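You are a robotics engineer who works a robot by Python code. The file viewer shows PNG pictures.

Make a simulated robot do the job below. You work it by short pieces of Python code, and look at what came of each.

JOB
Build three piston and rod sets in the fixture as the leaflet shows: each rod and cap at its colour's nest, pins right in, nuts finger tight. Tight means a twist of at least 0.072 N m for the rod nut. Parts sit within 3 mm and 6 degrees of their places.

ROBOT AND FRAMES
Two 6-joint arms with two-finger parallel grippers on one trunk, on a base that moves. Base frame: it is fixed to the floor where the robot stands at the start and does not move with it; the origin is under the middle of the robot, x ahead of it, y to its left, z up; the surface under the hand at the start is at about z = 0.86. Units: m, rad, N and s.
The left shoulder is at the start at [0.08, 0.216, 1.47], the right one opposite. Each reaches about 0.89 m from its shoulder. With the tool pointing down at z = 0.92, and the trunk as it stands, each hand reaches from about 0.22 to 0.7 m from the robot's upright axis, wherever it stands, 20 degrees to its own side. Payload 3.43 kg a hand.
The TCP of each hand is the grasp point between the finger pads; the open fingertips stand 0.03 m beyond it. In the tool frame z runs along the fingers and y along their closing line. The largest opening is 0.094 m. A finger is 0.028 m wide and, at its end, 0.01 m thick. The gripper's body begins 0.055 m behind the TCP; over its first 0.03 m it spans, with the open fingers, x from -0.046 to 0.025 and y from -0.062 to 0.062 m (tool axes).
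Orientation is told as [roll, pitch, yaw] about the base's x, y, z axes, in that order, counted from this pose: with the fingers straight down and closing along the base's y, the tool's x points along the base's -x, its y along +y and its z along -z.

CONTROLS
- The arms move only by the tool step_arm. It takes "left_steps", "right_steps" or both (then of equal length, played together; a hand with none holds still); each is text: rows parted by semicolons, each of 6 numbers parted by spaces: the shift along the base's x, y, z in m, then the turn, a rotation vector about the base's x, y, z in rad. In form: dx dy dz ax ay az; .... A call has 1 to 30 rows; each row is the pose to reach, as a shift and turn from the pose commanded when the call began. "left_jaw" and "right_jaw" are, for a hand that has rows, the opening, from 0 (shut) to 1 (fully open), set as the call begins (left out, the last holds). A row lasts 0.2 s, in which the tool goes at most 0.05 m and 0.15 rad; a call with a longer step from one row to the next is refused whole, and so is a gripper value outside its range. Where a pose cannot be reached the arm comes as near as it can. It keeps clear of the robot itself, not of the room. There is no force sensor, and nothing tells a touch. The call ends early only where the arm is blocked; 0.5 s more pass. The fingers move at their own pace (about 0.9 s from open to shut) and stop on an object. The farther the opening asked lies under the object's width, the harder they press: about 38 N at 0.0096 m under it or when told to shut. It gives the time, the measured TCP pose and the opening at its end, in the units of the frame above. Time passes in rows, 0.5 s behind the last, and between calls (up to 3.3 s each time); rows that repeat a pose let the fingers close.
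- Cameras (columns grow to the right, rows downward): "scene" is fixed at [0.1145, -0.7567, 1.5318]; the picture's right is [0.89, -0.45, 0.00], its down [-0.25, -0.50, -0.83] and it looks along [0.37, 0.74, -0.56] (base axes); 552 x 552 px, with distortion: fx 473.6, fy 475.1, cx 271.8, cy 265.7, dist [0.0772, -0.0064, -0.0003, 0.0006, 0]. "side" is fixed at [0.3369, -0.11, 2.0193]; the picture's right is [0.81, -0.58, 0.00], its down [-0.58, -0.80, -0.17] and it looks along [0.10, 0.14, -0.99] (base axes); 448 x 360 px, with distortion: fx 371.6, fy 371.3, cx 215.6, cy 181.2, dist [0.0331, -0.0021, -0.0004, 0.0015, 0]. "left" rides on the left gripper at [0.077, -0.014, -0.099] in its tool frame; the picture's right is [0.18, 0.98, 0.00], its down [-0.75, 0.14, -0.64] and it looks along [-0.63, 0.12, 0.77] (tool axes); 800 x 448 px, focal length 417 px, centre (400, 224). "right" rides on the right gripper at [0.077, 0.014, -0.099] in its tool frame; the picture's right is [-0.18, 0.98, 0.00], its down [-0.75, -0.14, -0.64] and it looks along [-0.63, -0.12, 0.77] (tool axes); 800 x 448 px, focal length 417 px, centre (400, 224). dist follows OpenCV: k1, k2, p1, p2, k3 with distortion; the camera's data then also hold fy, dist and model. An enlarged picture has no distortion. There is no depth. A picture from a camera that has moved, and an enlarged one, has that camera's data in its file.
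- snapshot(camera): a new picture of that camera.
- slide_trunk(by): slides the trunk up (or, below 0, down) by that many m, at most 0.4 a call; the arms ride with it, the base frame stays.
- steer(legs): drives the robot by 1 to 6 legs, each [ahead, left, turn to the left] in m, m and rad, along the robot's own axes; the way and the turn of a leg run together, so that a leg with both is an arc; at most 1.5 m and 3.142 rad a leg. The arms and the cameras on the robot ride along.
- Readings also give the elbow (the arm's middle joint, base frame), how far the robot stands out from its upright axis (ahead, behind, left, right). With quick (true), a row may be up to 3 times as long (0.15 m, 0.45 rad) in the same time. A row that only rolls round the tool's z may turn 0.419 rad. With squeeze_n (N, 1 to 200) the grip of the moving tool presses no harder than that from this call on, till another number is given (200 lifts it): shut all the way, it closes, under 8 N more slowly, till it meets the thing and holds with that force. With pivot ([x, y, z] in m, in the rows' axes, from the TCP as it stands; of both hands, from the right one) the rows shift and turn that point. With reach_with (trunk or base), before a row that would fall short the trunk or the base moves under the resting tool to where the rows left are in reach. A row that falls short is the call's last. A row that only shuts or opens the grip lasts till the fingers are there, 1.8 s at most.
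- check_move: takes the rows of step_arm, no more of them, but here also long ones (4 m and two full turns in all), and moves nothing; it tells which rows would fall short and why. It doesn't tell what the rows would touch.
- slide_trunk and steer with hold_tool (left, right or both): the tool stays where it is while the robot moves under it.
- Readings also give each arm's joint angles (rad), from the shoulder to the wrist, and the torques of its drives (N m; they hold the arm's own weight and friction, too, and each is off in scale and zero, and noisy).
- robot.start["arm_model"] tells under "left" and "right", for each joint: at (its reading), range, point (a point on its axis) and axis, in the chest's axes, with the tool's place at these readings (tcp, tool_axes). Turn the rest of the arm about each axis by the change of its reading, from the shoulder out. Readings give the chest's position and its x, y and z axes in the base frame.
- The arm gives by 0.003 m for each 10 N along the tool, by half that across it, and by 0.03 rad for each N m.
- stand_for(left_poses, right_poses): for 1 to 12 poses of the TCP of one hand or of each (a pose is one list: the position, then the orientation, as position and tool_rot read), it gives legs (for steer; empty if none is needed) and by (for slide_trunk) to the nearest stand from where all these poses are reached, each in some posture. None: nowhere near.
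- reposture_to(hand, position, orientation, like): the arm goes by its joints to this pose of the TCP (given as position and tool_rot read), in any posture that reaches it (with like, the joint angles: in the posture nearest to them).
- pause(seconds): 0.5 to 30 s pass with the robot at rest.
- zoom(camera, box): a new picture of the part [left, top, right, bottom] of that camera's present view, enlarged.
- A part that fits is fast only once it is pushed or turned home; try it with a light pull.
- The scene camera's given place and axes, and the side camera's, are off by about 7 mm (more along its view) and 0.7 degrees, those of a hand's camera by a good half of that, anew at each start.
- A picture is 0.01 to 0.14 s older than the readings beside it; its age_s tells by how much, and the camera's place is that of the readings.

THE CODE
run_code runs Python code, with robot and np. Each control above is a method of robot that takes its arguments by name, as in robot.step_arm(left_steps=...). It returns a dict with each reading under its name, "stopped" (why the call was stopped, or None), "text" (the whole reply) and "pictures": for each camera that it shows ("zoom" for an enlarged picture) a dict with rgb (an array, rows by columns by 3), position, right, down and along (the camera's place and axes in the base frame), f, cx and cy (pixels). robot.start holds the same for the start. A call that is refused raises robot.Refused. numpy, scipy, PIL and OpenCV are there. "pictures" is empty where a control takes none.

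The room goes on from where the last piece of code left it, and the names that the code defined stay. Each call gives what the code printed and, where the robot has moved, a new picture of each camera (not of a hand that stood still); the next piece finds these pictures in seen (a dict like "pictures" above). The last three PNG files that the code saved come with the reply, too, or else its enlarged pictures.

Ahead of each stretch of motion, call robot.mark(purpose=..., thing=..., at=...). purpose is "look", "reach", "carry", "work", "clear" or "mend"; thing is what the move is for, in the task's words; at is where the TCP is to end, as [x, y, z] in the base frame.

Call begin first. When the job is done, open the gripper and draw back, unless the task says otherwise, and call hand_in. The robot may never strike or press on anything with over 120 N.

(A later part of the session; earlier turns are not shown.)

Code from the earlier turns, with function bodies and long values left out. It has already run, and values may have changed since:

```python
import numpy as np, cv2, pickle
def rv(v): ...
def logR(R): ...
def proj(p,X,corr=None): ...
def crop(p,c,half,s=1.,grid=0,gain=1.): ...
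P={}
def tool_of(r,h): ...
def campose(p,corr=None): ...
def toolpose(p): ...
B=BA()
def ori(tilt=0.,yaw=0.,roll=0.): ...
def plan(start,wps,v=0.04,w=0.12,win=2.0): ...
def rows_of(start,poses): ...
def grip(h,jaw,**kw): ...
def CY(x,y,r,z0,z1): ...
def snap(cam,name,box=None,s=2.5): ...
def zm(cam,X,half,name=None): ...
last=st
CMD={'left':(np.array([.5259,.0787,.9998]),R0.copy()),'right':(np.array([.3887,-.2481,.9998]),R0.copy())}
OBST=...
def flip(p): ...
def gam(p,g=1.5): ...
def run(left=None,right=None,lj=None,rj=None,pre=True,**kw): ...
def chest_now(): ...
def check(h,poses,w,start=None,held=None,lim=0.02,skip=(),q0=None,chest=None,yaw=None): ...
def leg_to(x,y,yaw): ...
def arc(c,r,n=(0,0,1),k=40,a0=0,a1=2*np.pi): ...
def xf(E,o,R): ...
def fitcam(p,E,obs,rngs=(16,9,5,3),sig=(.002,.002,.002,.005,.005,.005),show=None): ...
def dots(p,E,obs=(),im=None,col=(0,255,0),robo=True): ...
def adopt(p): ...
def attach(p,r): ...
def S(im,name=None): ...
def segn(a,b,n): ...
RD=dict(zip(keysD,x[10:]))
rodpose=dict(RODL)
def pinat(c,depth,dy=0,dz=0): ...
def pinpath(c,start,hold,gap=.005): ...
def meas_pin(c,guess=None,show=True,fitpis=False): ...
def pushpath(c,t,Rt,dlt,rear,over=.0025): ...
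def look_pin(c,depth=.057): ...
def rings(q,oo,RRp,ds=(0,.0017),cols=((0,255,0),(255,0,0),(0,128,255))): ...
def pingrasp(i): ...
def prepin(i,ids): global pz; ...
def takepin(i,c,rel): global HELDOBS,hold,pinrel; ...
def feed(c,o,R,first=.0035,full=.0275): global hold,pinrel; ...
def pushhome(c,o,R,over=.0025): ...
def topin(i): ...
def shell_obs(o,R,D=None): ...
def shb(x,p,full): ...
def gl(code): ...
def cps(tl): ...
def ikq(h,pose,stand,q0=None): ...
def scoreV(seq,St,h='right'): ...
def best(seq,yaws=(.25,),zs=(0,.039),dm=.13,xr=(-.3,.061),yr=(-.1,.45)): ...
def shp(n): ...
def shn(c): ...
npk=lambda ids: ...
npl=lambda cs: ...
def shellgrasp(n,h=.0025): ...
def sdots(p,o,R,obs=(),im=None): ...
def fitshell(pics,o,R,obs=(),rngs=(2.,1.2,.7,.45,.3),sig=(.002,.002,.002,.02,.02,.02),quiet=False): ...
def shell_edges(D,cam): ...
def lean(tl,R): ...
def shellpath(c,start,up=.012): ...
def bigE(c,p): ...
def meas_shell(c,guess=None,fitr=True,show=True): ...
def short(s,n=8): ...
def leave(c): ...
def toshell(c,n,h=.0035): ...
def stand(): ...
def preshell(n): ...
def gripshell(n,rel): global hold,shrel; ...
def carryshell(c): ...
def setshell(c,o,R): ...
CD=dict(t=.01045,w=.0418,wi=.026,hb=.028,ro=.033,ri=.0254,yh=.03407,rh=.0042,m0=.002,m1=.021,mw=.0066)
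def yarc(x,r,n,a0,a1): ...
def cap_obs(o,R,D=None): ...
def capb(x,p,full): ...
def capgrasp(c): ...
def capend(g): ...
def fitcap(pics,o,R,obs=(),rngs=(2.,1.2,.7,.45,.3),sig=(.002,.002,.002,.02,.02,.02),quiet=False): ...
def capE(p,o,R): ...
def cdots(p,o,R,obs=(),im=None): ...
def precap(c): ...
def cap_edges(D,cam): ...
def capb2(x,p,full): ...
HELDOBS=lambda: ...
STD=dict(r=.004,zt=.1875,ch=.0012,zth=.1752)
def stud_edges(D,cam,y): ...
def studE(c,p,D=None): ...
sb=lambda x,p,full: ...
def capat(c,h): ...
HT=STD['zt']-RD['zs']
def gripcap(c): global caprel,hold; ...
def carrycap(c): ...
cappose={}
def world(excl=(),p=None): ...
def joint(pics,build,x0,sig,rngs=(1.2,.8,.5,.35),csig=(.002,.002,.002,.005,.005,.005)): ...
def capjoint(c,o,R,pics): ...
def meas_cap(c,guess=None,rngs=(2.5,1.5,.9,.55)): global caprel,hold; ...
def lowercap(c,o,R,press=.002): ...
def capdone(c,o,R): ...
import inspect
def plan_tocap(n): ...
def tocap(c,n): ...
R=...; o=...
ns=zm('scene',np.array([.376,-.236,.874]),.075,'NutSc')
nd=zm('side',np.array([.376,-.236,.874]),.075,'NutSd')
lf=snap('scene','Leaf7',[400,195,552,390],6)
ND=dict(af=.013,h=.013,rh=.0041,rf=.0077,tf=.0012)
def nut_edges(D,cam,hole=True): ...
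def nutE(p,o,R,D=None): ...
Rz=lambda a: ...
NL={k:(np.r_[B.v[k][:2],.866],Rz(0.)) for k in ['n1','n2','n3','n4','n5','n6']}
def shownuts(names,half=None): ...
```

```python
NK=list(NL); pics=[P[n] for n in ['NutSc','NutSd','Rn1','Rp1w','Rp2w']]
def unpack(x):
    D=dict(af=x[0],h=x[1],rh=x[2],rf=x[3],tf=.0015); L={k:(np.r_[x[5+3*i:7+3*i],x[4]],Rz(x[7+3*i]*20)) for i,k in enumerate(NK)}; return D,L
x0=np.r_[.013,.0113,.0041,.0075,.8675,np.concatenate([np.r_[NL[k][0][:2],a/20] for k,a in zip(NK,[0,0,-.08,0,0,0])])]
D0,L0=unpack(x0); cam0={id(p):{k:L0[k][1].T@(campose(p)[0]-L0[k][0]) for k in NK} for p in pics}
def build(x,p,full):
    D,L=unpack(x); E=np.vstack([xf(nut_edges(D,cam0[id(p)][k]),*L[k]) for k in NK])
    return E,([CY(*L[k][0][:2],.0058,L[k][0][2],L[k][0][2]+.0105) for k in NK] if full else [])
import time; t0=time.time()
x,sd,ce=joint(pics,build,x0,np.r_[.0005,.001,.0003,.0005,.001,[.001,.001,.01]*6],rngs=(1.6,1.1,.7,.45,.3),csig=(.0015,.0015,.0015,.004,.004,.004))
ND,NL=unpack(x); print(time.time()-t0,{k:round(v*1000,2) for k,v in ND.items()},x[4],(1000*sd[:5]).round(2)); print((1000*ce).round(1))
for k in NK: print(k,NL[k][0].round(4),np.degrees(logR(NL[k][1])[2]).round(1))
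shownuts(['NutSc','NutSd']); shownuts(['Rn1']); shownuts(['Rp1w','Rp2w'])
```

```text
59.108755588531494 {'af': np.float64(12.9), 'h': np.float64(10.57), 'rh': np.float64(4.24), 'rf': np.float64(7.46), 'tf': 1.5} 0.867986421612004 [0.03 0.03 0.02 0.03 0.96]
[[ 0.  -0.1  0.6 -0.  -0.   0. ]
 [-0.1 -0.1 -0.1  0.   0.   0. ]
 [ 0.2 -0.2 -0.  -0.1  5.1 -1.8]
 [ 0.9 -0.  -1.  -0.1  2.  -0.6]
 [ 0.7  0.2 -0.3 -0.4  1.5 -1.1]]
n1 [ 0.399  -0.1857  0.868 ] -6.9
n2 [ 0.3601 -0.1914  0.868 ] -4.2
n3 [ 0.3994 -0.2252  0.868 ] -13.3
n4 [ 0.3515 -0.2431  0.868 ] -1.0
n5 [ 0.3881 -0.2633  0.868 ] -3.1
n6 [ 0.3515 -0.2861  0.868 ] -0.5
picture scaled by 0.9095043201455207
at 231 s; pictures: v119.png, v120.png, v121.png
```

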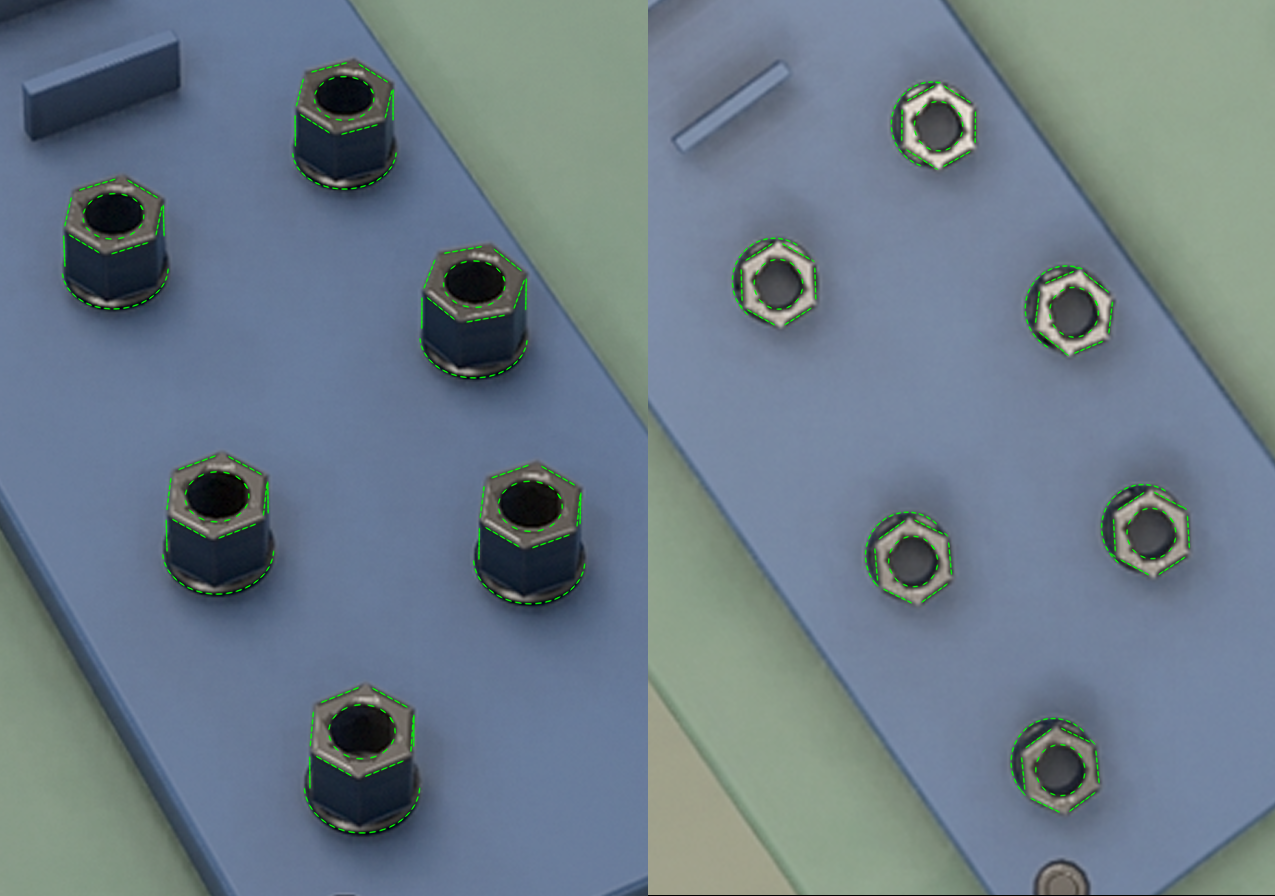

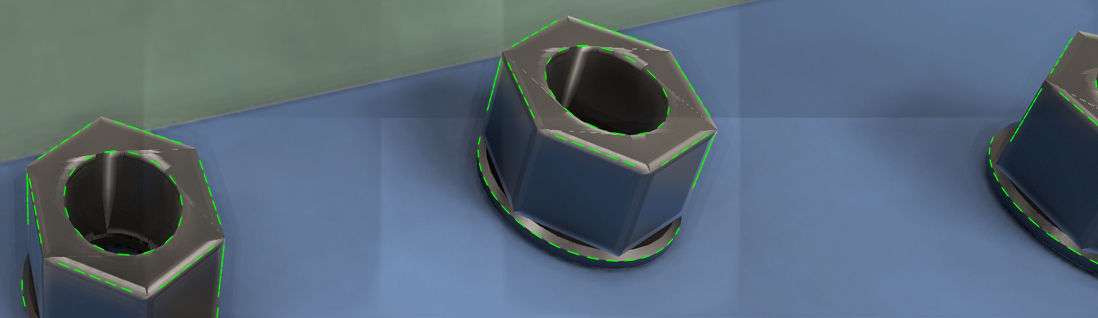

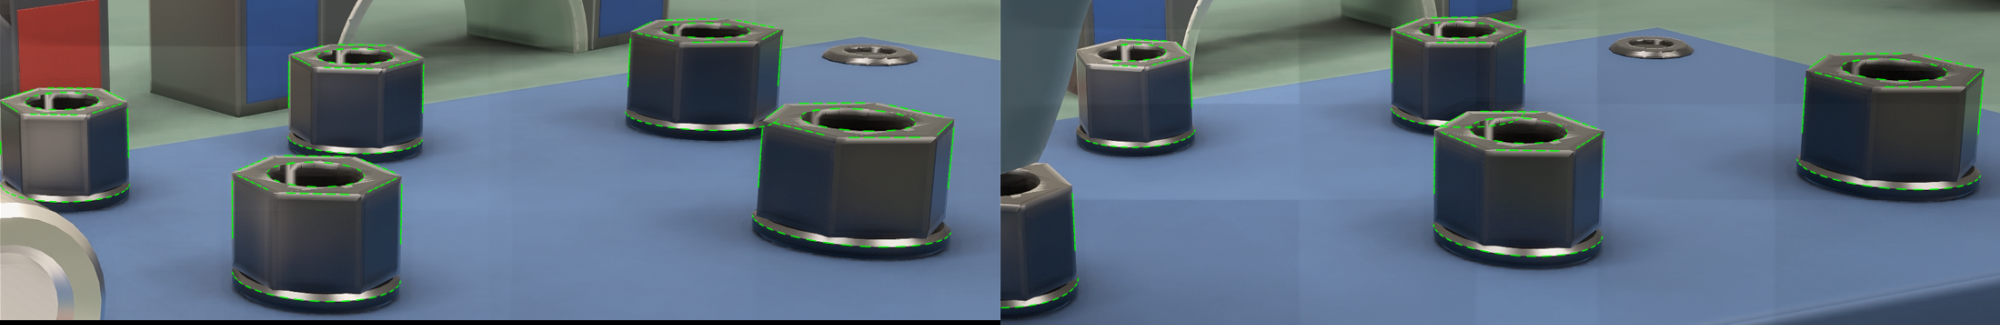

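```python
ND=dict(af=.01292,h=.0119,rh=.00424,rf=.00746,tf=.0013)
NL={k:(np.r_[NL[k][0][:2],.8667],NL[k][1]) for k in NK}
def nut_edges(D,cam,hole=True):
    "edges in the nut's frame (origin: middle of its foot, x to a corner) that a camera at cam sees"
    rc=D['af']/np.sqrt(3); a=np.arange(7)*np.pi/3; C=np.c_[rc*np.cos(a),rc*np.sin(a),np.full(7,D['h'])]; E=[]
    nf=np.c_[np.cos(a[:6]+np.pi/6),np.sin(a[:6]+np.pi/6),np.zeros(6)]; fv=((cam-(C[:6]+C[1:])/2)*nf).sum(1)>0; up=cam[2]>D['h']
    for i in range(6):
        d=(C[i+1]-C[i])*.12
        if up or fv[i]: E.append(segn(C[i]+d,C[i+1]-d,5))
        if fv[i]!=fv[i-1]: E.append(segn(C[i]*[1,1,0]+[0,0,D['tf']+.0008],C[i]-[0,0,.0008],9))
    if up and hole: E.append(arc([0,0,D['h']],D['rh'],(0,0,1),16))
    az=np.arctan2(cam[1],cam[0]); ring=lambda t,z: np.c_[D['rf']*np.cos(t),D['rf']*np.sin(t),0*t+z,-np.sin(t),np.cos(t),0*t]
    if cam[2]<0:
        E.append(ring(az+np.linspace(-np.pi,np.pi,30),0)); u=np.array([-np.sin(az),np.cos(az),0])*D['rf']
        E+=[segn(s*u,s*u+[0,0,D['tf']],2) for s in(1,-1)]
    else: E.append(ring(az+np.linspace(-1.45,1.45,17),D['tf']))
    return np.vstack(E)
GZ=.0355
def stud(c,s): ro,Rr=rodpose[c]; return ro+Rr@[0,s*RD['ys'],STD['zt']]
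print(STD,CD,HT)
for c in 'YBR': print(c,stud(c,-1).round(4),stud(c,1).round(4),np.degrees(logR(rodpose[c][1])).round(2),(cappose[c][0]+cappose[c][1]@[0,0,CD['hb']]).round(4))
V=ori(0)
pick=lambda ks:[(NL[k][0]+[0,0,GZ],V) for k in ks]
stp=lambda L:[(stud(c,s)+[0,0,GZ+dz],V) for c,s in L for dz in(.003,-.012)]
for ks,L in ((['n1','n2','n4','n6'],[(c,s) for c in 'YB' for s in(-1,1)]),(['n1','n2','n3','n4'],[(c,s) for c in 'YB' for s in(-1,1)]),(['n3','n5'],[('R',-1),('R',1)]),(['n5','n6'],[('R',-1),('R',1)]),(['n3','n5'],[('Y',-1),('Y',1)]),(['n1','n2','n4','n6'],[(c,s) for c in 'BR' for s in(-1,1)]),(['n2','n4'],[('R',-1),('R',1)]),(['n1','n3','n5','n6'],[(c,s) for c in 'YB' for s in(-1,1)])):
    print(ks,L[0],L[-1]); St=best(pick(ks)+stp(L),zs=(.039,)); print('     left',scoreV([CMD['left']],St[None],'left')[0])
print(last["right joints allow a turn about the tool's z of"],last['trunk travel left (down, up)'],last['stands out'])
print([ (j['range']) for j in robot.start['arm_model']['right']['joints']] if 'joints' in robot.start['arm_model']['right'] else robot.start['arm_model']['right'])
print(list(OBST))
```

```text
{'r': 0.00395, 'zt': 0.1873, 'ch': 0.00115, 'zth': 0.1753} {'t': np.float64(0.010353590626145421), 'w': np.float64(0.04199614372354725), 'wi': np.float64(0.026506303611387602), 'hb': np.float64(0.028587544000010515), 'ro': np.float64(0.033399787603843455), 'ri': np.float64(0.025548123724912684), 'yh': np.float64(0.0340399204395016), 'rh': np.float64(0.0041293706627397305), 'm0': np.float64(0.0024298567640613383), 'm1': np.float64(0.022383279756775322), 'mw': np.float64(0.006522253927998813), 'z0': np.float64(0.0006613142480333689)} 0.0394330014808002
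Y [0.53   0.0858 1.0916] [0.53   0.1539 1.0915] [-0.04 -0.15 -0.01] [0.5299 0.1197 1.0806]
B [0.53   0.2204 1.0916] [0.5296 0.2885 1.0916] [ 0.02 -0.14  0.34] [0.5297 0.2544 1.0806]
R [0.5299 0.3555 1.0918] [0.5298 0.4237 1.0918] [ 0.04 -0.27  0.08] [0.5301 0.3895 1.0806]
['n1', 'n2', 'n4', 'n6'] ('Y', -1) ('B', 1)
  yaw 0.25 0.1 wrist4 [-0.19, 0.23, 0.039]
     left [0.2282]
['n1', 'n2', 'n3', 'n4'] ('Y', -1) ('B', 1)
  yaw 0.25 0.1 wrist4 [-0.19, 0.23, 0.039]
     left [0.2282]
['n3', 'n5'] ('R', -1) ('R', 1)
  yaw 0.25 0.125 stretch5 [-0.135, 0.27, 0.039]
     left [0.3705]
['n5', 'n6'] ('R', -1) ('R', 1)
  yaw 0.25 0.125 stretch5 [-0.135, 0.27, 0.039]
     left [0.3705]
['n3', 'n5'] ('Y', -1) ('Y', 1)
  yaw 0.25 0.16 wrist2 [-0.2, 0.165, 0.039]
     left [0.1127]
['n1', 'n2', 'n4', 'n6'] ('B', -1) ('R', 1)
  yaw 0.25 0.049 wrist4 [-0.16, 0.285, 0.039]
     left [0.3331]
['n2', 'n4'] ('R', -1) ('R', 1)
  yaw 0.25 0.134 wrist2 [-0.155, 0.31, 0.039]
     left [0.3546]
['n1', 'n3', 'n5', 'n6'] ('Y', -1) ('B', 1)
  yaw 0.25 0.089 wrist4 [-0.185, 0.215, 0.039]
     left [0.2262]
[2.443, -3.491] [-0.839, 0.001] [0.642, 0.382, 0.424, 0.35]
{'at': [0.10472, -0.085, 0.0, 2.08898, -0.00017, -2.00346, -0.10507], 'range': [[-1.8675, 1.8675], [-1.15192, 2.16421], [0.0, 0.0], [0.03491, 2.56563], [-2.86234, 2.86234], [-2.00713, 2.00713], [-3.00197, 3.00197]], 'point': [[0.0797, -0.2156, 0.1021], [0.0797, -0.2156, 0.0002], [0.0706, -0.2146, -0.1081], [0.0858, -0.2162, -0.364], [0.193, -0.2275, -0.355], [0.3879, -0.248, -0.2643], [0.388, -0.248, -0.3343]], 'axis': [[0.0002, 0.0, -1.0], [-0.1046, -0.9945, 0.0], [0.0, 0.0, 0.0], [-0.1046, -0.9945, 0.0], [0.9026, -0.0949, 0.4198], [-0.1047, -0.9945, 0.0002], [0.0005, -0.0002, -1.0]], 'slides': [False, False, False, False, False, False, False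], 'tcp': [0.388, -0.2481, -0.4693], 'tool_axes': [[-1.0, -0.0002, -0.0005], [-0.0002, 1.0, -0.0002], [0.0005, -0.0002, -1.0]]}
['table', 'plate', 'tray', 'wall', 'leaflet', 'postY', 'barY', 'forkLY', 'forkRY', 'postB', 'barB', 'forkLB', 'forkRB', 'postR', 'barR', 'forkLR', 'forkRR', 'pisY', 'nut1', 'nut2', 'nut3', 'nut4', 'nut5', 'nut6', 'pisB', 'pisR', 'rodSY', 'rodMY', 'studLY', 'studRY', 'rodSB', 'rodMB', 'studLB', 'studRB', 'rodSR', 'rodMR', 'studLR', 'studRR', 'rail0+1', 'rail0-1', 'rail1+1', 'rail1-1', 'rail2+1', 'rail2-1', 'rodBY0', 'rodBY1', 'rodBY3', 'rodBY4', 'rodBY5', 'rodBY6', 'rodBY7', 'rodBY9', 'rodBY10', 'rodBY11', 'rodBY12', 'rodBB0', 'rodBB1', 'rodBB3', 'rodBB4', 'rodBB5', 'rodBB6', 'rodBB7', 'rodBB9', 'rodBB10', 'rodBB11', 'rodBB12', 'rodBR0', 'rodBR1', 'rodBR3', 'rodBR4', 'rodBR5', 'rodBR6', 'rodBR7', 'rodBR9', 'rodBR10', 'rodBR11', 'rodBR12', 'sY0', 'sY1', 'sY2', 'sY3', 'sY4', 'sY5', 'sY6', 'sY7', 'sY8', 'sY9', 'sY10', 'sY11', 'sB0', 'sB1', 'sB2', 'sB3', 'sB4', 'sB5', 'sB6', 'sB7', 'sB8', 'sB9', 'sB10', 'sB11', 'sR0', 'sR1', 'sR2', 'sR3', 'sR4', 'sR5', 'sR6', 'sR7', 'sR8', 'sR9', 'sR10', 'sR11', 'capY', 'capAY', 'capR', 'capAR', 'capB', 'capAB']
at 231 s; pictures: none, as the robot has not moved
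```

```python
for i,k in enumerate(NK): OBST['nut%d'%(i+1)]=CY(*NL[k][0][:2],.0076,.8667,.8787)
StA=np.array([-.19,.23,.039,.25]); StB=np.array([-.135,.27,.039,.25])
t,Rt=CMD['right']
pl_=plan(CMD['right'],[(t+[-.052,0,.004],Rt,.022),([.455,t[1]-.03,1.08],Rt,.03)],v=.045); check('right',pl_,.093,lim=.012)
for q in pl_: print(q[0].round(4))
print(stand(),scoreV([pl_[-1]],stand())[0],scoreV([pl_[-1]],StA[None])[0],scoreV([CMD['left']],StA[None],'left')[0])
print(ikq('right',pl_[-1],StA)); print(ikq('left',CMD['left'],StA)); print(last['left_joint angles'])
print(leg_to(-.19,.23,.25)); print(OBST['wall'],OBST['leaflet'])
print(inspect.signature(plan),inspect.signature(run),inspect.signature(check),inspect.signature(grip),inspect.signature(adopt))
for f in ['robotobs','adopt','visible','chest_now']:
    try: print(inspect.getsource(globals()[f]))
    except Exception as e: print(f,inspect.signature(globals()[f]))
```

```text
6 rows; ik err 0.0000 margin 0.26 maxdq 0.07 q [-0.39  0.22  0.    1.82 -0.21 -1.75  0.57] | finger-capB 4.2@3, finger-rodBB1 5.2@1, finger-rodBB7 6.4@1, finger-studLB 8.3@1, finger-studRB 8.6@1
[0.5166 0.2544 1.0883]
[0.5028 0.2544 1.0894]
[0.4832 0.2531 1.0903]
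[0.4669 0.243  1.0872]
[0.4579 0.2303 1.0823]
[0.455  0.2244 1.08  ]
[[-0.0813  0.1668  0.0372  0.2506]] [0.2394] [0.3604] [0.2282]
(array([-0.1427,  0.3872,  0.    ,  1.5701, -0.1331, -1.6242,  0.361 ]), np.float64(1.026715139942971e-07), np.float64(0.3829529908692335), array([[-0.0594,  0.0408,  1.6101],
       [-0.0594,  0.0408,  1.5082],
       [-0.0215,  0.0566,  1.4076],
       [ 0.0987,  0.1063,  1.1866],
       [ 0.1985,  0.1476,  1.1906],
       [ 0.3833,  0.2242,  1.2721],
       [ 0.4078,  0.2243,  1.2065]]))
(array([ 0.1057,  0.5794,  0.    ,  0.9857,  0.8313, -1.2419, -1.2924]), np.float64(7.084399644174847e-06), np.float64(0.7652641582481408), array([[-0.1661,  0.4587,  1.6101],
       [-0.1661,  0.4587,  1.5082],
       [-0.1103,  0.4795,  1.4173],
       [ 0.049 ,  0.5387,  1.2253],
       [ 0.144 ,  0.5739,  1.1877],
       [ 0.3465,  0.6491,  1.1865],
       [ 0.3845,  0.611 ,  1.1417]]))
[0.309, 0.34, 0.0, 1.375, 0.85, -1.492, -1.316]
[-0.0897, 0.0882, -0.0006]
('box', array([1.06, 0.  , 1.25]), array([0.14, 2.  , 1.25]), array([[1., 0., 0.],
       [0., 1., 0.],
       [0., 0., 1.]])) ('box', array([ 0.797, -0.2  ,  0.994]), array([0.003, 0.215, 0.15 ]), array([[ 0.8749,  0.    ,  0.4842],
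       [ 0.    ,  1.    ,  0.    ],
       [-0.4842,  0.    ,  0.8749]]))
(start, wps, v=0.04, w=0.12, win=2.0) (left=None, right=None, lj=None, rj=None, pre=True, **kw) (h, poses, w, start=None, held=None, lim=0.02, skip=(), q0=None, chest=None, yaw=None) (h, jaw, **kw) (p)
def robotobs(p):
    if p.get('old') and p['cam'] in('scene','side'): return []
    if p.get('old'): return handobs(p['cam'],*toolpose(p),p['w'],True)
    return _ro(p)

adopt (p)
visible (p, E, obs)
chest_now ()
at 231 s; pictures: none, as the robot has not moved
```

```python
robot.mark(purpose='clear',thing='blue cap',at=pl_[-1][0].tolist())
run(right=pl_)
robot.mark(purpose='reach',thing='rod nut',at=(NL['n1'][0]+[0,0,GZ]).tolist())
r=robot.steer(legs=[leg_to(-.19,.23,.25)],hold_tool='both'); print(r['stopped']); print(r['text'][:900])
last.clear(); last.update(r)
for h in('left','right'): print(h,(1000*(tool_of(last,h)[0]-CMD[h][0])).round(1),(1000*logR(tool_of(last,h)[1]@CMD[h][1].T)).round(1))
print(stand())
```

```text
right t 232.6 cmd [0.455  0.2244 1.08  ] err mm [-0.6 -1.  -1.5] mrad [-0.5 -6.7  2.7] w 0.0929 q [-0.39  0.21  0.    1.83 -0.22 -1.74  0.56] tq [ 0.67 12.26 -0.06  5.34 -0.23  0.5   0.03]
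None
time_s: 235.7
left_position: [0.4579, 0.5388, 1.0547]
left_tool_rot: [0.004, -0.878, -0.79]
left_width: 0.0
left_joint angles: [0.105, 0.574, 0.0, 1.0, 0.829, -1.244, -1.285]
left_joint torques: [-0.92, 18.06, 2.89, 8.68, 0.57, 0.37, -0.02]
left_elbow: [0.0481, 0.5382, 1.2227]
right_position: [0.4538, 0.226, 1.0807]
right_tool_rot: [0.0, -0.366, 0.003]
right_width: 0.0929
right_joint angles: [-0.143, 0.38, 0.0, 1.585, -0.136, -1.627, 0.36]
right_joint torques: [0.33, 14.48, 0.02, 5.85, -0.19, 0.45, 0.07]
right_elbow: [0.0961, 0.1075, 1.1835]
trunk travel left (down, up): [-0.838, 0.002]
robot x, y, heading: [-0.1904, 0.2289, 0.25]
stands out: [0.731, 0.412, 0.348, 0.376]
chest position: [-0.1893, 0.2319, 1.5061]
chest axes: [[0.9691, 0.2467, 0.0001], [-0.2467, 0.9691, -0.0002], [-0.0002, 0.0001, 1.0]]
left [ 0.1  1.3 -0.7] [ 0.2 -1.6  0.5]
right [-1.2  1.6  0.7] [-0.5 -8.7  0.7]
[[-0.1893  0.2319  0.0371  0.2493]]
at 236 s; pictures: scene, right, side
```

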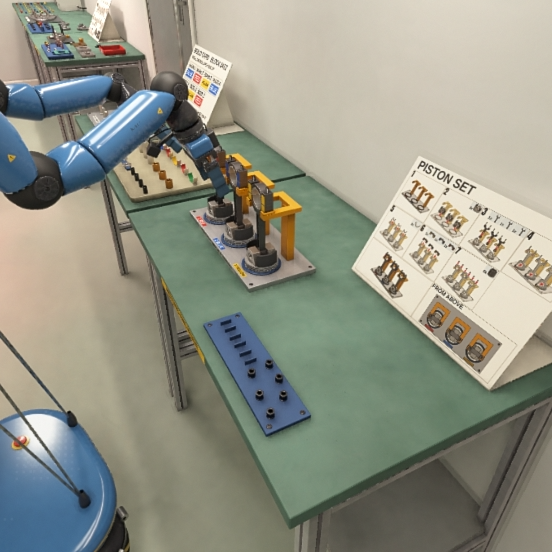

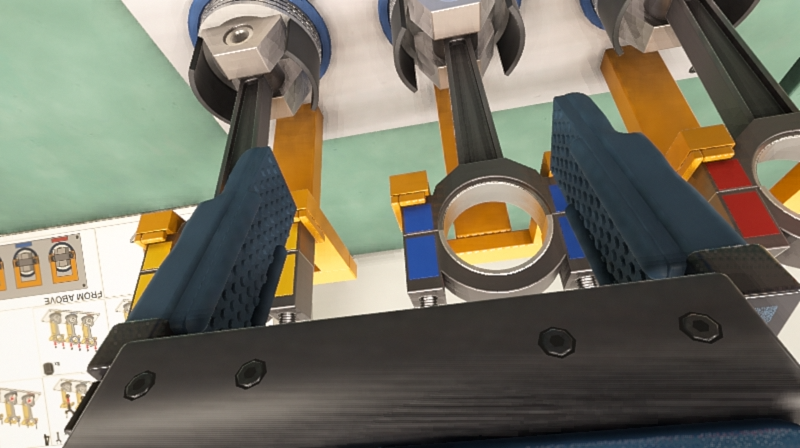

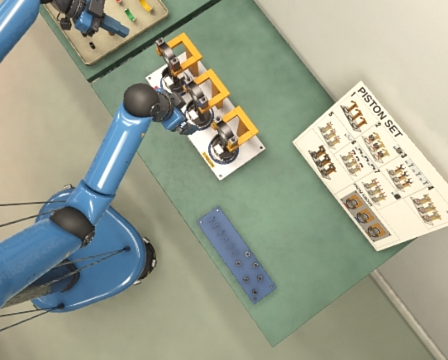

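```python
pl=snap('left','Lv',[60,60,400,345],5); WE,WO=world(p=pl); fitcam(pl,WE,WO,rngs=(25,14,8,5,3,2))
pr=snap('right','Rv',[0,0,800,330],2.5); WE2,WO2=world(p=pr); fitcam(pr,WE2,WO2,rngs=(16,10,6,4,3))
S(dots(flip(gam(pl,1.3)),WE,WO)); S(dots(flip(gam(pr,1.3)),WE2,WO2))
CMD['left']=toolpose(pl)
print(toolpose(pr)[0]-CMD['right'][0],logR(toolpose(pr)[1]@CMD['right'][1].T))
```

```text
fitcam n 1493 med 0.69 true-read [ 0.4  1.  -0.   0.4 -0.6  1.2] true-cmd [ 0.6  2.  -0.2  1.2 -2.5  1.7] sd [0.2 0.2 0.1 0.2 0.5 0.3]
fitcam n 1521 med 0.69 true-read [ 1.1 -0.4 -0.5  0.5  6.1 -1.7] true-cmd [-0.4  0.8 -0.1 -0.9 -2.  -1.8] sd [0.1 0.  0.  0.2 0.5 0.3]
[-0.0004  0.0008 -0.0001] [-0.0009 -0.002  -0.0018]
at 236 s; pictures: v122.png, v123.png
```

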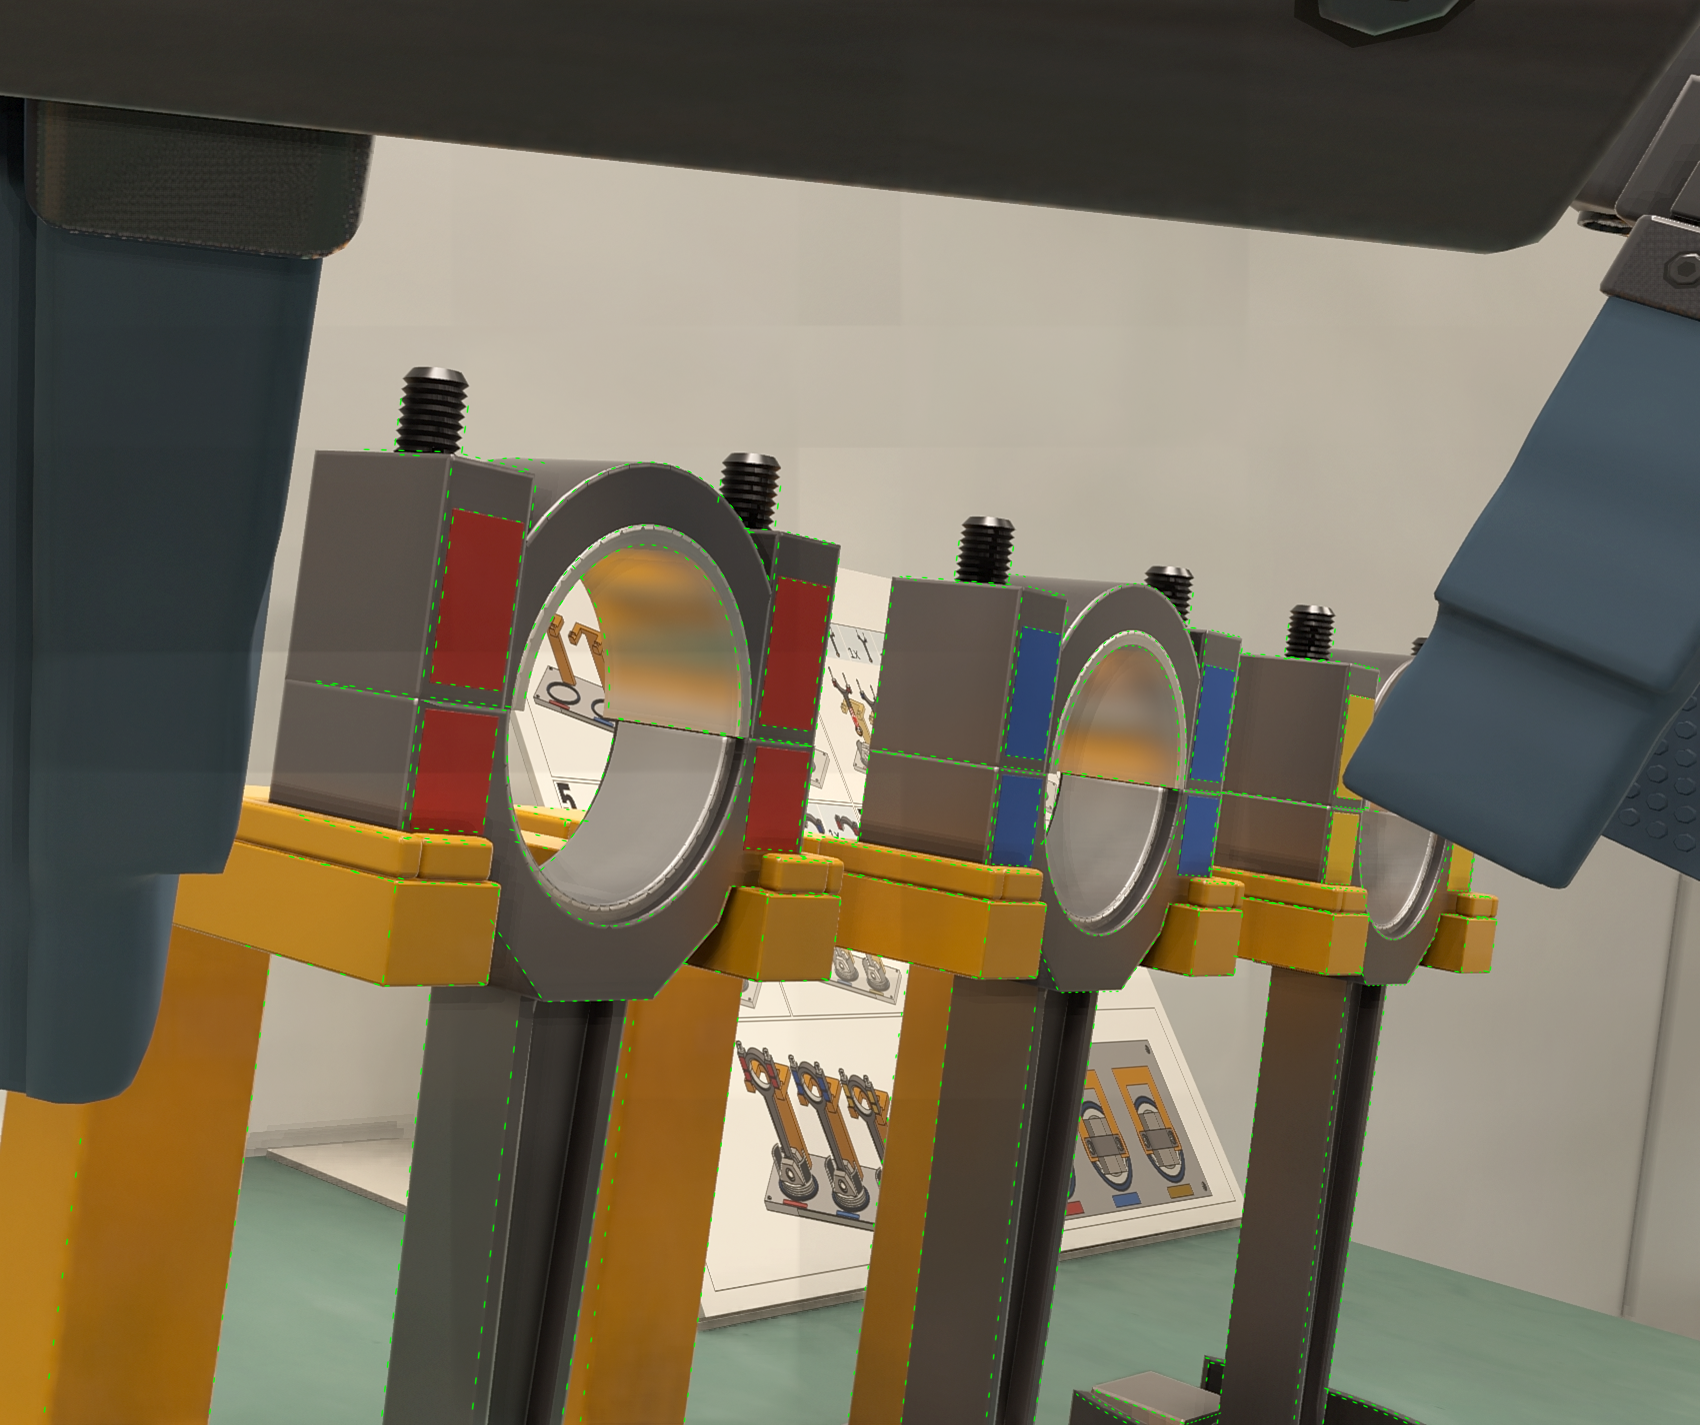

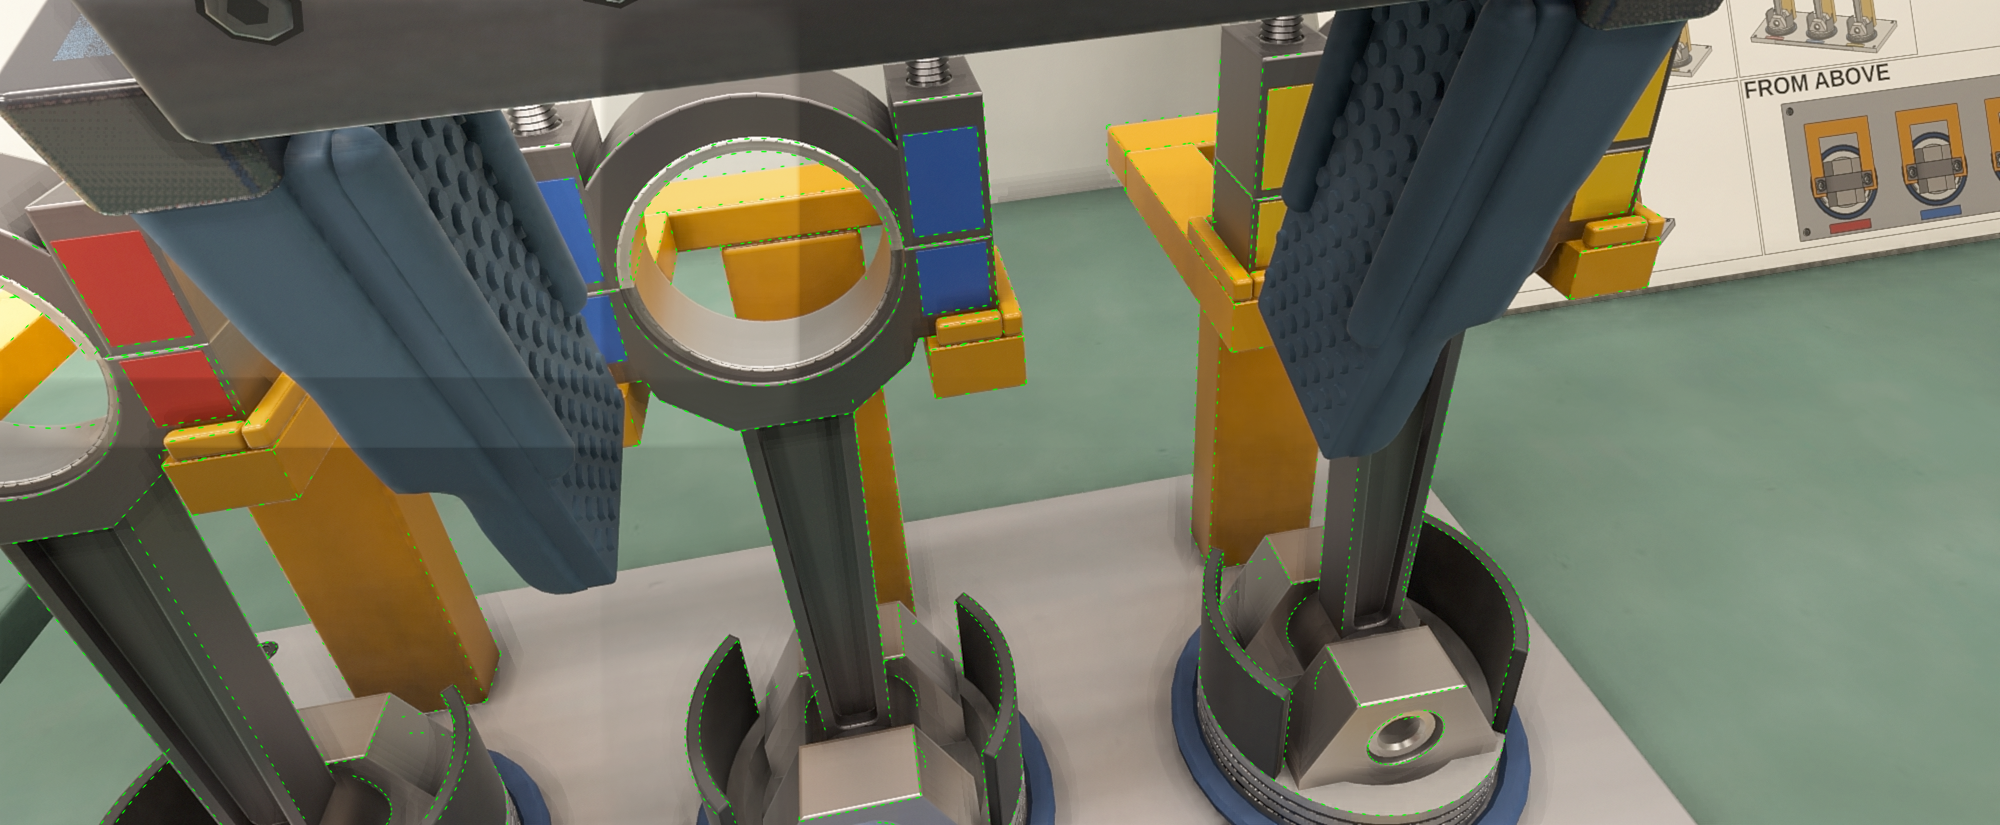

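```python
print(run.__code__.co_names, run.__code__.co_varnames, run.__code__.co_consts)
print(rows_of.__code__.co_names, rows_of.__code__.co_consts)
print(rows_of(CMD['right'],[(CMD['right'][0],Rz(a)@CMD['right'][1]) for a in(3.,3.3)]))
def rows_of(start,poses):
    out=[]; pv=np.zeros(3)
    for p_,R_ in poses:
        v=logR(R_@start[1].T); a=np.linalg.norm(v)
        if a>1e-6: v=min((v*(1+2*np.pi*k/a) for k in(-1,0,1)),key=lambda u:np.linalg.norm(u-pv))
        pv=v; out.append(' '.join('%.5f'%u for u in np.r_[np.array(p_)-start[0],v]))
    return '; '.join(out)
print(rows_of(CMD['right'],[(CMD['right'][0],Rz(a)@CMD['right'][1]) for a in(1.5,3.,3.3,4.5,5.9)]))
from scipy.ndimage import gaussian_filter1d, maximum_filter1d
def shoulder():
    ch,yw=chest_now(); return ch[:2]+Rz(yw)[:2,:2]@[.08,-.2157]
def autolean(poses,need=.07,fix=2):
    St=stand(); sh=shoulder(); ax=[np.cross(np.r_[p_[:2]-sh,0]/np.linalg.norm(p_[:2]-sh),[0,0,1]) for p_,_ in poses]; L=[]
    for (p_,R_),a in zip(poses,ax):
        for l in np.arange(0,.4,.005):
            M,W,_=scoreV([(p_,rv(a*l)@R_)],St)
            if M[0]>=need or W[0]%10!=0: break
        L.append(l)
    L=np.array(L); Ls=np.maximum(L,gaussian_filter1d(maximum_filter1d(L,3),1.,mode='constant')); Ls[-fix:]=0
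    return [(p_,rv(a*l)@R_) for (p_,R_),a,l in zip(poses,ax,Ls)],Ls
def planyaw(wps,R1,dyaw,i0=0,i1=3,v=.045,w=.14):
    "positions by wps; the tool turns by dyaw about the vertical (and sheds its tilt) between row i0 and i1 rows before the end"
    t,Rt=CMD['right']; rest=logR(Rz(-dyaw)@R1@Rt.T); tot=np.hypot(abs(dyaw),np.linalg.norm(rest))
    while True:
        ps=[q[0] for q in plan((t,Rt),[(np.array(a[0],float),Rt,*a[1:]) for a in wps],v=v)]; m=len(ps)-i0-i1
        wt=np.minimum(1,np.minimum(np.arange(m)+1,m-np.arange(m))/2.5); wt/=wt.sum()
        if tot*wt.max()<=w: break
        v*=.96
    f=np.r_[np.zeros(i0),np.cumsum(wt),np.ones(i1)]
    return autolean([(p_,Rz(dyaw*s)@rv(rest*s)@Rt) for p_,s in zip(ps,f)])
def yawof(R): M=R@V.T; return np.arctan2(M[1,0],M[0,0])
def report(pl_,w,**kw):
    check('right',pl_,w,**kw); print(np.round([scoreV([q],stand())[0][0] for q in pl_],2))
    st=[CMD['right']]+pl_; print('max step',max(np.linalg.norm(b[0]-a[0]) for a,b in zip(st,st[1:])).round(4),max(np.linalg.norm(logR(b[1]@a[1].T)) for a,b in zip(st,st[1:])).round(3))
    print(robot.check_move(right_steps=rows_of(CMD['right'],pl_[:30]))['text'])
def nutgrasp(k): return NL[k][0]+[0,0,GZ],NL[k][1]@V
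g=nutgrasp('n2')
pl_,Ls=planyaw([([.42,.10,1.04],),([.365,g[0][1]+.045,.965],),(g[0]+[0,.002,.03],.025),(g[0]+[0,0,.001],.012)],g[1],yawof(g[1]),i1=4)
report(pl_,.028,lim=.012); print(Ls.round(3))
for q in pl_: print(q[0].round(4))
```

```text
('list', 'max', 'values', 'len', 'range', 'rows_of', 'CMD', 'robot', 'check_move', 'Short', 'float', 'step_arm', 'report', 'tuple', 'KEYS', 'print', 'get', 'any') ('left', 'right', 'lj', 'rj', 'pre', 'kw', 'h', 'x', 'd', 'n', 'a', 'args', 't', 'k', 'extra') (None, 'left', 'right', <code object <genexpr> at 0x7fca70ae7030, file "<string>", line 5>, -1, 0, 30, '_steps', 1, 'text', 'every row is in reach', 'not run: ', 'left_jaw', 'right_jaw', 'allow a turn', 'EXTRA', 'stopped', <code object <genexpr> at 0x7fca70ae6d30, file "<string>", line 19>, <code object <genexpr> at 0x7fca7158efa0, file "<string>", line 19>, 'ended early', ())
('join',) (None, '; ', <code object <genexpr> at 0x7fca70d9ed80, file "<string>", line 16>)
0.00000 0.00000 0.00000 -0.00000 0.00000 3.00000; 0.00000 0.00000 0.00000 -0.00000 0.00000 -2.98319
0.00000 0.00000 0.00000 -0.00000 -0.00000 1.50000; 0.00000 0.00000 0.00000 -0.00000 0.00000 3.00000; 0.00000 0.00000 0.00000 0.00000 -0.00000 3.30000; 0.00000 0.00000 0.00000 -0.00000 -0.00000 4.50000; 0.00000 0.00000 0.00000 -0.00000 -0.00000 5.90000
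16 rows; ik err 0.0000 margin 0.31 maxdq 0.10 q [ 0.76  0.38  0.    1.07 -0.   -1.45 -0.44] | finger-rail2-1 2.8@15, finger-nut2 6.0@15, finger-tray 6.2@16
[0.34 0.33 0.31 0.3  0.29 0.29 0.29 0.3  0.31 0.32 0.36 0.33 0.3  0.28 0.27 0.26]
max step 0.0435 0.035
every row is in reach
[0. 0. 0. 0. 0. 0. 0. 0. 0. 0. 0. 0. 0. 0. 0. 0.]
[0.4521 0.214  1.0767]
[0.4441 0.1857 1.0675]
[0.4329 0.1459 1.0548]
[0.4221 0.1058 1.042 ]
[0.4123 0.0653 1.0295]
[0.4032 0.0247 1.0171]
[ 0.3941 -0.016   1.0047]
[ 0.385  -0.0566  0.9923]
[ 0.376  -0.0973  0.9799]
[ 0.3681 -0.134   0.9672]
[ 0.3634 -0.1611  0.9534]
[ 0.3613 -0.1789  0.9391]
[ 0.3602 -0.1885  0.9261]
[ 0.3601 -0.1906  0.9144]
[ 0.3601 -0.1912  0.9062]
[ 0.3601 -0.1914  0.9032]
at 236 s; pictures: scene, side
```

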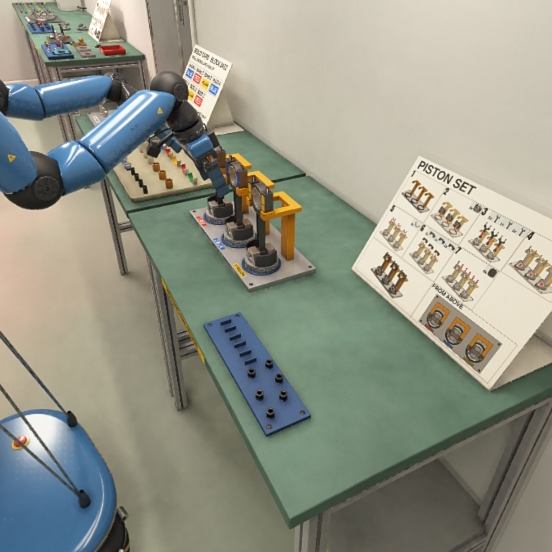

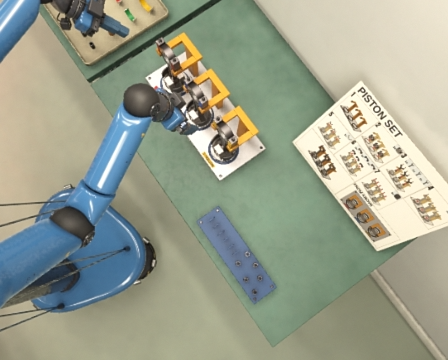

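```python
g=nutgrasp('n1')
pl_,Ls=planyaw([([.43,.10,1.04],),([.40,g[0][1]+.045,.965],),(g[0]+[0,.002,.03],.025),(g[0]+[0,0,.0005],.012)],g[1],yawof(g[1]),i1=4)
report(pl_,.024,lim=.012)
robot.mark(purpose='reach',thing='rod nut',at=g[0].tolist())
run(right=pl_,rj=.255)
pr=snap('right','Rg',[200,0,640,300],4)
print(np.round(proj(P['Rg'],NL['n1'][0]+[0,0,.006]),1))
S(dots(flip(gam(pr,1.4)),np.vstack([nutE(pr,*NL[k]) for k in NL])))
```

```text
15 rows; ik err 0.0000 margin 0.33 maxdq 0.12 q [ 0.71  0.51  0.    0.87 -0.   -1.37 -0.34] | finger-nut1 4.0@14, finger-rail2-1 4.0@14, finger-tray 5.7@15, finger-nut3 8.9@15
[0.34 0.33 0.31 0.31 0.3  0.31 0.31 0.33 0.35 0.31 0.27 0.23 0.21 0.19 0.18]
max step 0.0457 0.04
every row is in reach
Traceback (most recent call last):
  File "code185", line 5, in <module>
    run(right=pl_,rj=.255)
    ~~~^^^^^^^^^^^^^^^^^^^
  File "code184", line 36, in report
    check('right',pl_,w,**kw); print(np.round([scoreV([q],stand())[0][0] for q in pl_],2))
    ~~~~~^^^^^^^^^^^^^^^^^^^^
TypeError: unsupported operand type(s) for /: 'tuple' and 'int'
at 239 s; pictures: scene, right, side
```

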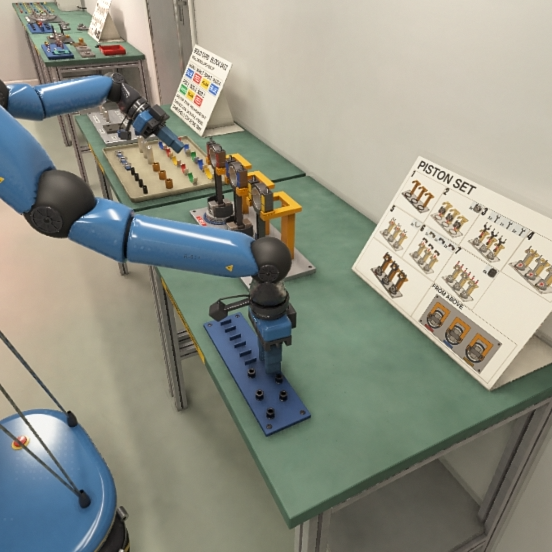

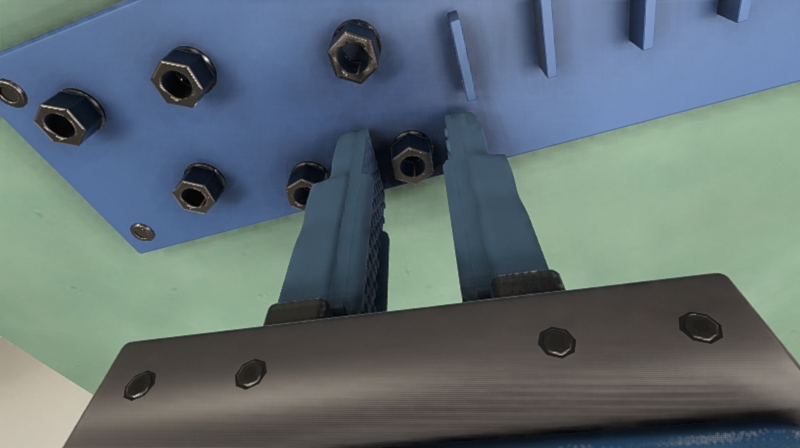

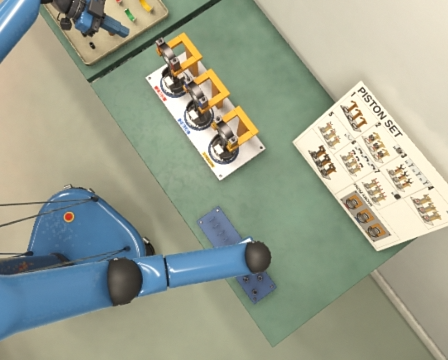

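```python
import dis
pathrep=report
ins=[(i.opname,i.argrepr) for i in dis.get_instructions(run)]
j=[n for n,i in enumerate(ins) if 'step_arm' in i[1]][0]
print(' | '.join(a.replace('LOAD_','L').replace('STORE_','S')+' '+b for a,b in ins[j-25:j+110]))
print(last['time_s'],CMD['right'][0],pl_[-1][0])
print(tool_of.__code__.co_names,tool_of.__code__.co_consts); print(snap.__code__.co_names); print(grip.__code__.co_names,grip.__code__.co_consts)
z=robot.snapshot(camera='right'); print(z.keys())
```

```text
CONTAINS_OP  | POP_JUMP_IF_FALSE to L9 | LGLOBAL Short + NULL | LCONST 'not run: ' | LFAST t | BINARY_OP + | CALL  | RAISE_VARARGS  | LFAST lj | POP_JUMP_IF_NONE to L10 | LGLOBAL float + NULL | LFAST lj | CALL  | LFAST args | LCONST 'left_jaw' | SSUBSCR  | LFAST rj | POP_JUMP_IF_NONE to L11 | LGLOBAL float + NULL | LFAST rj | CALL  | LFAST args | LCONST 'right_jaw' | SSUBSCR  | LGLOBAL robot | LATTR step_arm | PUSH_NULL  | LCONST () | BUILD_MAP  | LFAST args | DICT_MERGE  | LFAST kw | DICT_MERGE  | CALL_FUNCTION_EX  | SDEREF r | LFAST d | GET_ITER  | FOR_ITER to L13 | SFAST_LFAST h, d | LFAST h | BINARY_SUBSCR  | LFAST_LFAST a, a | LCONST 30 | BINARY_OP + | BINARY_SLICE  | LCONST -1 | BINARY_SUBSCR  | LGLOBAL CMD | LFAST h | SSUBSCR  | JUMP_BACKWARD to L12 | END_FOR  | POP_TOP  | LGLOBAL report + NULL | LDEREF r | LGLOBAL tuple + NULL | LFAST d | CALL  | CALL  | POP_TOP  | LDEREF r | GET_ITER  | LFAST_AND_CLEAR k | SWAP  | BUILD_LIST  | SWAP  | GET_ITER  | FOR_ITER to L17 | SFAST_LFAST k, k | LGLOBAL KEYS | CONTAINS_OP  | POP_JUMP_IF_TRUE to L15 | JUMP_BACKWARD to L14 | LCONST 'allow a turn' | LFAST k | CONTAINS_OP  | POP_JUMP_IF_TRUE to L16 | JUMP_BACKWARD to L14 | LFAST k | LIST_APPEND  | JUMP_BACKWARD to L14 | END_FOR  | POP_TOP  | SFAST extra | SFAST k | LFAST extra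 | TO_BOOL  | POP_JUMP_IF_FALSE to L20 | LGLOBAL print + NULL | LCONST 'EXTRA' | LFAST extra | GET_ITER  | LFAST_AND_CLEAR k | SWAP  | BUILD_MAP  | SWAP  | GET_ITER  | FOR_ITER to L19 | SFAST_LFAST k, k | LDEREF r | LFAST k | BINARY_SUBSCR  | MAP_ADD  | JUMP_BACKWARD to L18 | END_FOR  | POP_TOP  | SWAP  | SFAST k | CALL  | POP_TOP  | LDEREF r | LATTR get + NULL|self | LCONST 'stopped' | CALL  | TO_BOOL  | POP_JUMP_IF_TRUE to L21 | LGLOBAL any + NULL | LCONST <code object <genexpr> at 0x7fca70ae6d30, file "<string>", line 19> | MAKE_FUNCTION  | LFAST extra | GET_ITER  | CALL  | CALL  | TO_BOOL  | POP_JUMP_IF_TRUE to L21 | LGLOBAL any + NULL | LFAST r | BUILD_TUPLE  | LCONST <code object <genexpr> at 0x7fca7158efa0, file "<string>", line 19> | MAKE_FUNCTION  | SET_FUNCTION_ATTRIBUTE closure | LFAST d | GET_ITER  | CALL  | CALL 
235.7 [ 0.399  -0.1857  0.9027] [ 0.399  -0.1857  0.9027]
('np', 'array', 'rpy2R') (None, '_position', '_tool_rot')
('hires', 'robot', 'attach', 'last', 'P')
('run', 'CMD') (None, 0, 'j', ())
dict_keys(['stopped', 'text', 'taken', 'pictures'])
at 239 s; pictures: none, as the robot has not moved
```

```python
def report(r,hs=('right',)):
    last.clear(); last.update(r)
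    for h in hs:
        t,R_=tool_of(r,h); print(h,'t',r['time_s'],'cmd',CMD[h][0].round(4),'err mm',(1000*(t-CMD[h][0])).round(1),'mrad',(1000*logR(R_@CMD[h][1].T)).round(1),'w',r[h+'_width'],'q',np.round(r[h+'_joint angles'],2),'tq',np.round(r[h+'_joint torques'],2))
z=robot.check_move(right_steps='0 0 0 0 0 0'); print(list(z.keys()))
import sys; print(getattr(sys,'last_traceback',None), getattr(sys,'last_exc',None))
if 'right_position' in z: report(z)
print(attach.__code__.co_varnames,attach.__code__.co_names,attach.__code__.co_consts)
```

```text
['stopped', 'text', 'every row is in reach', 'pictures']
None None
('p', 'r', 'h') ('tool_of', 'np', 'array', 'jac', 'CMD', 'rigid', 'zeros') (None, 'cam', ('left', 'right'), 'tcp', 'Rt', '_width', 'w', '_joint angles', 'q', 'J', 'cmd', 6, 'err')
at 239 s; pictures: scene, side
```

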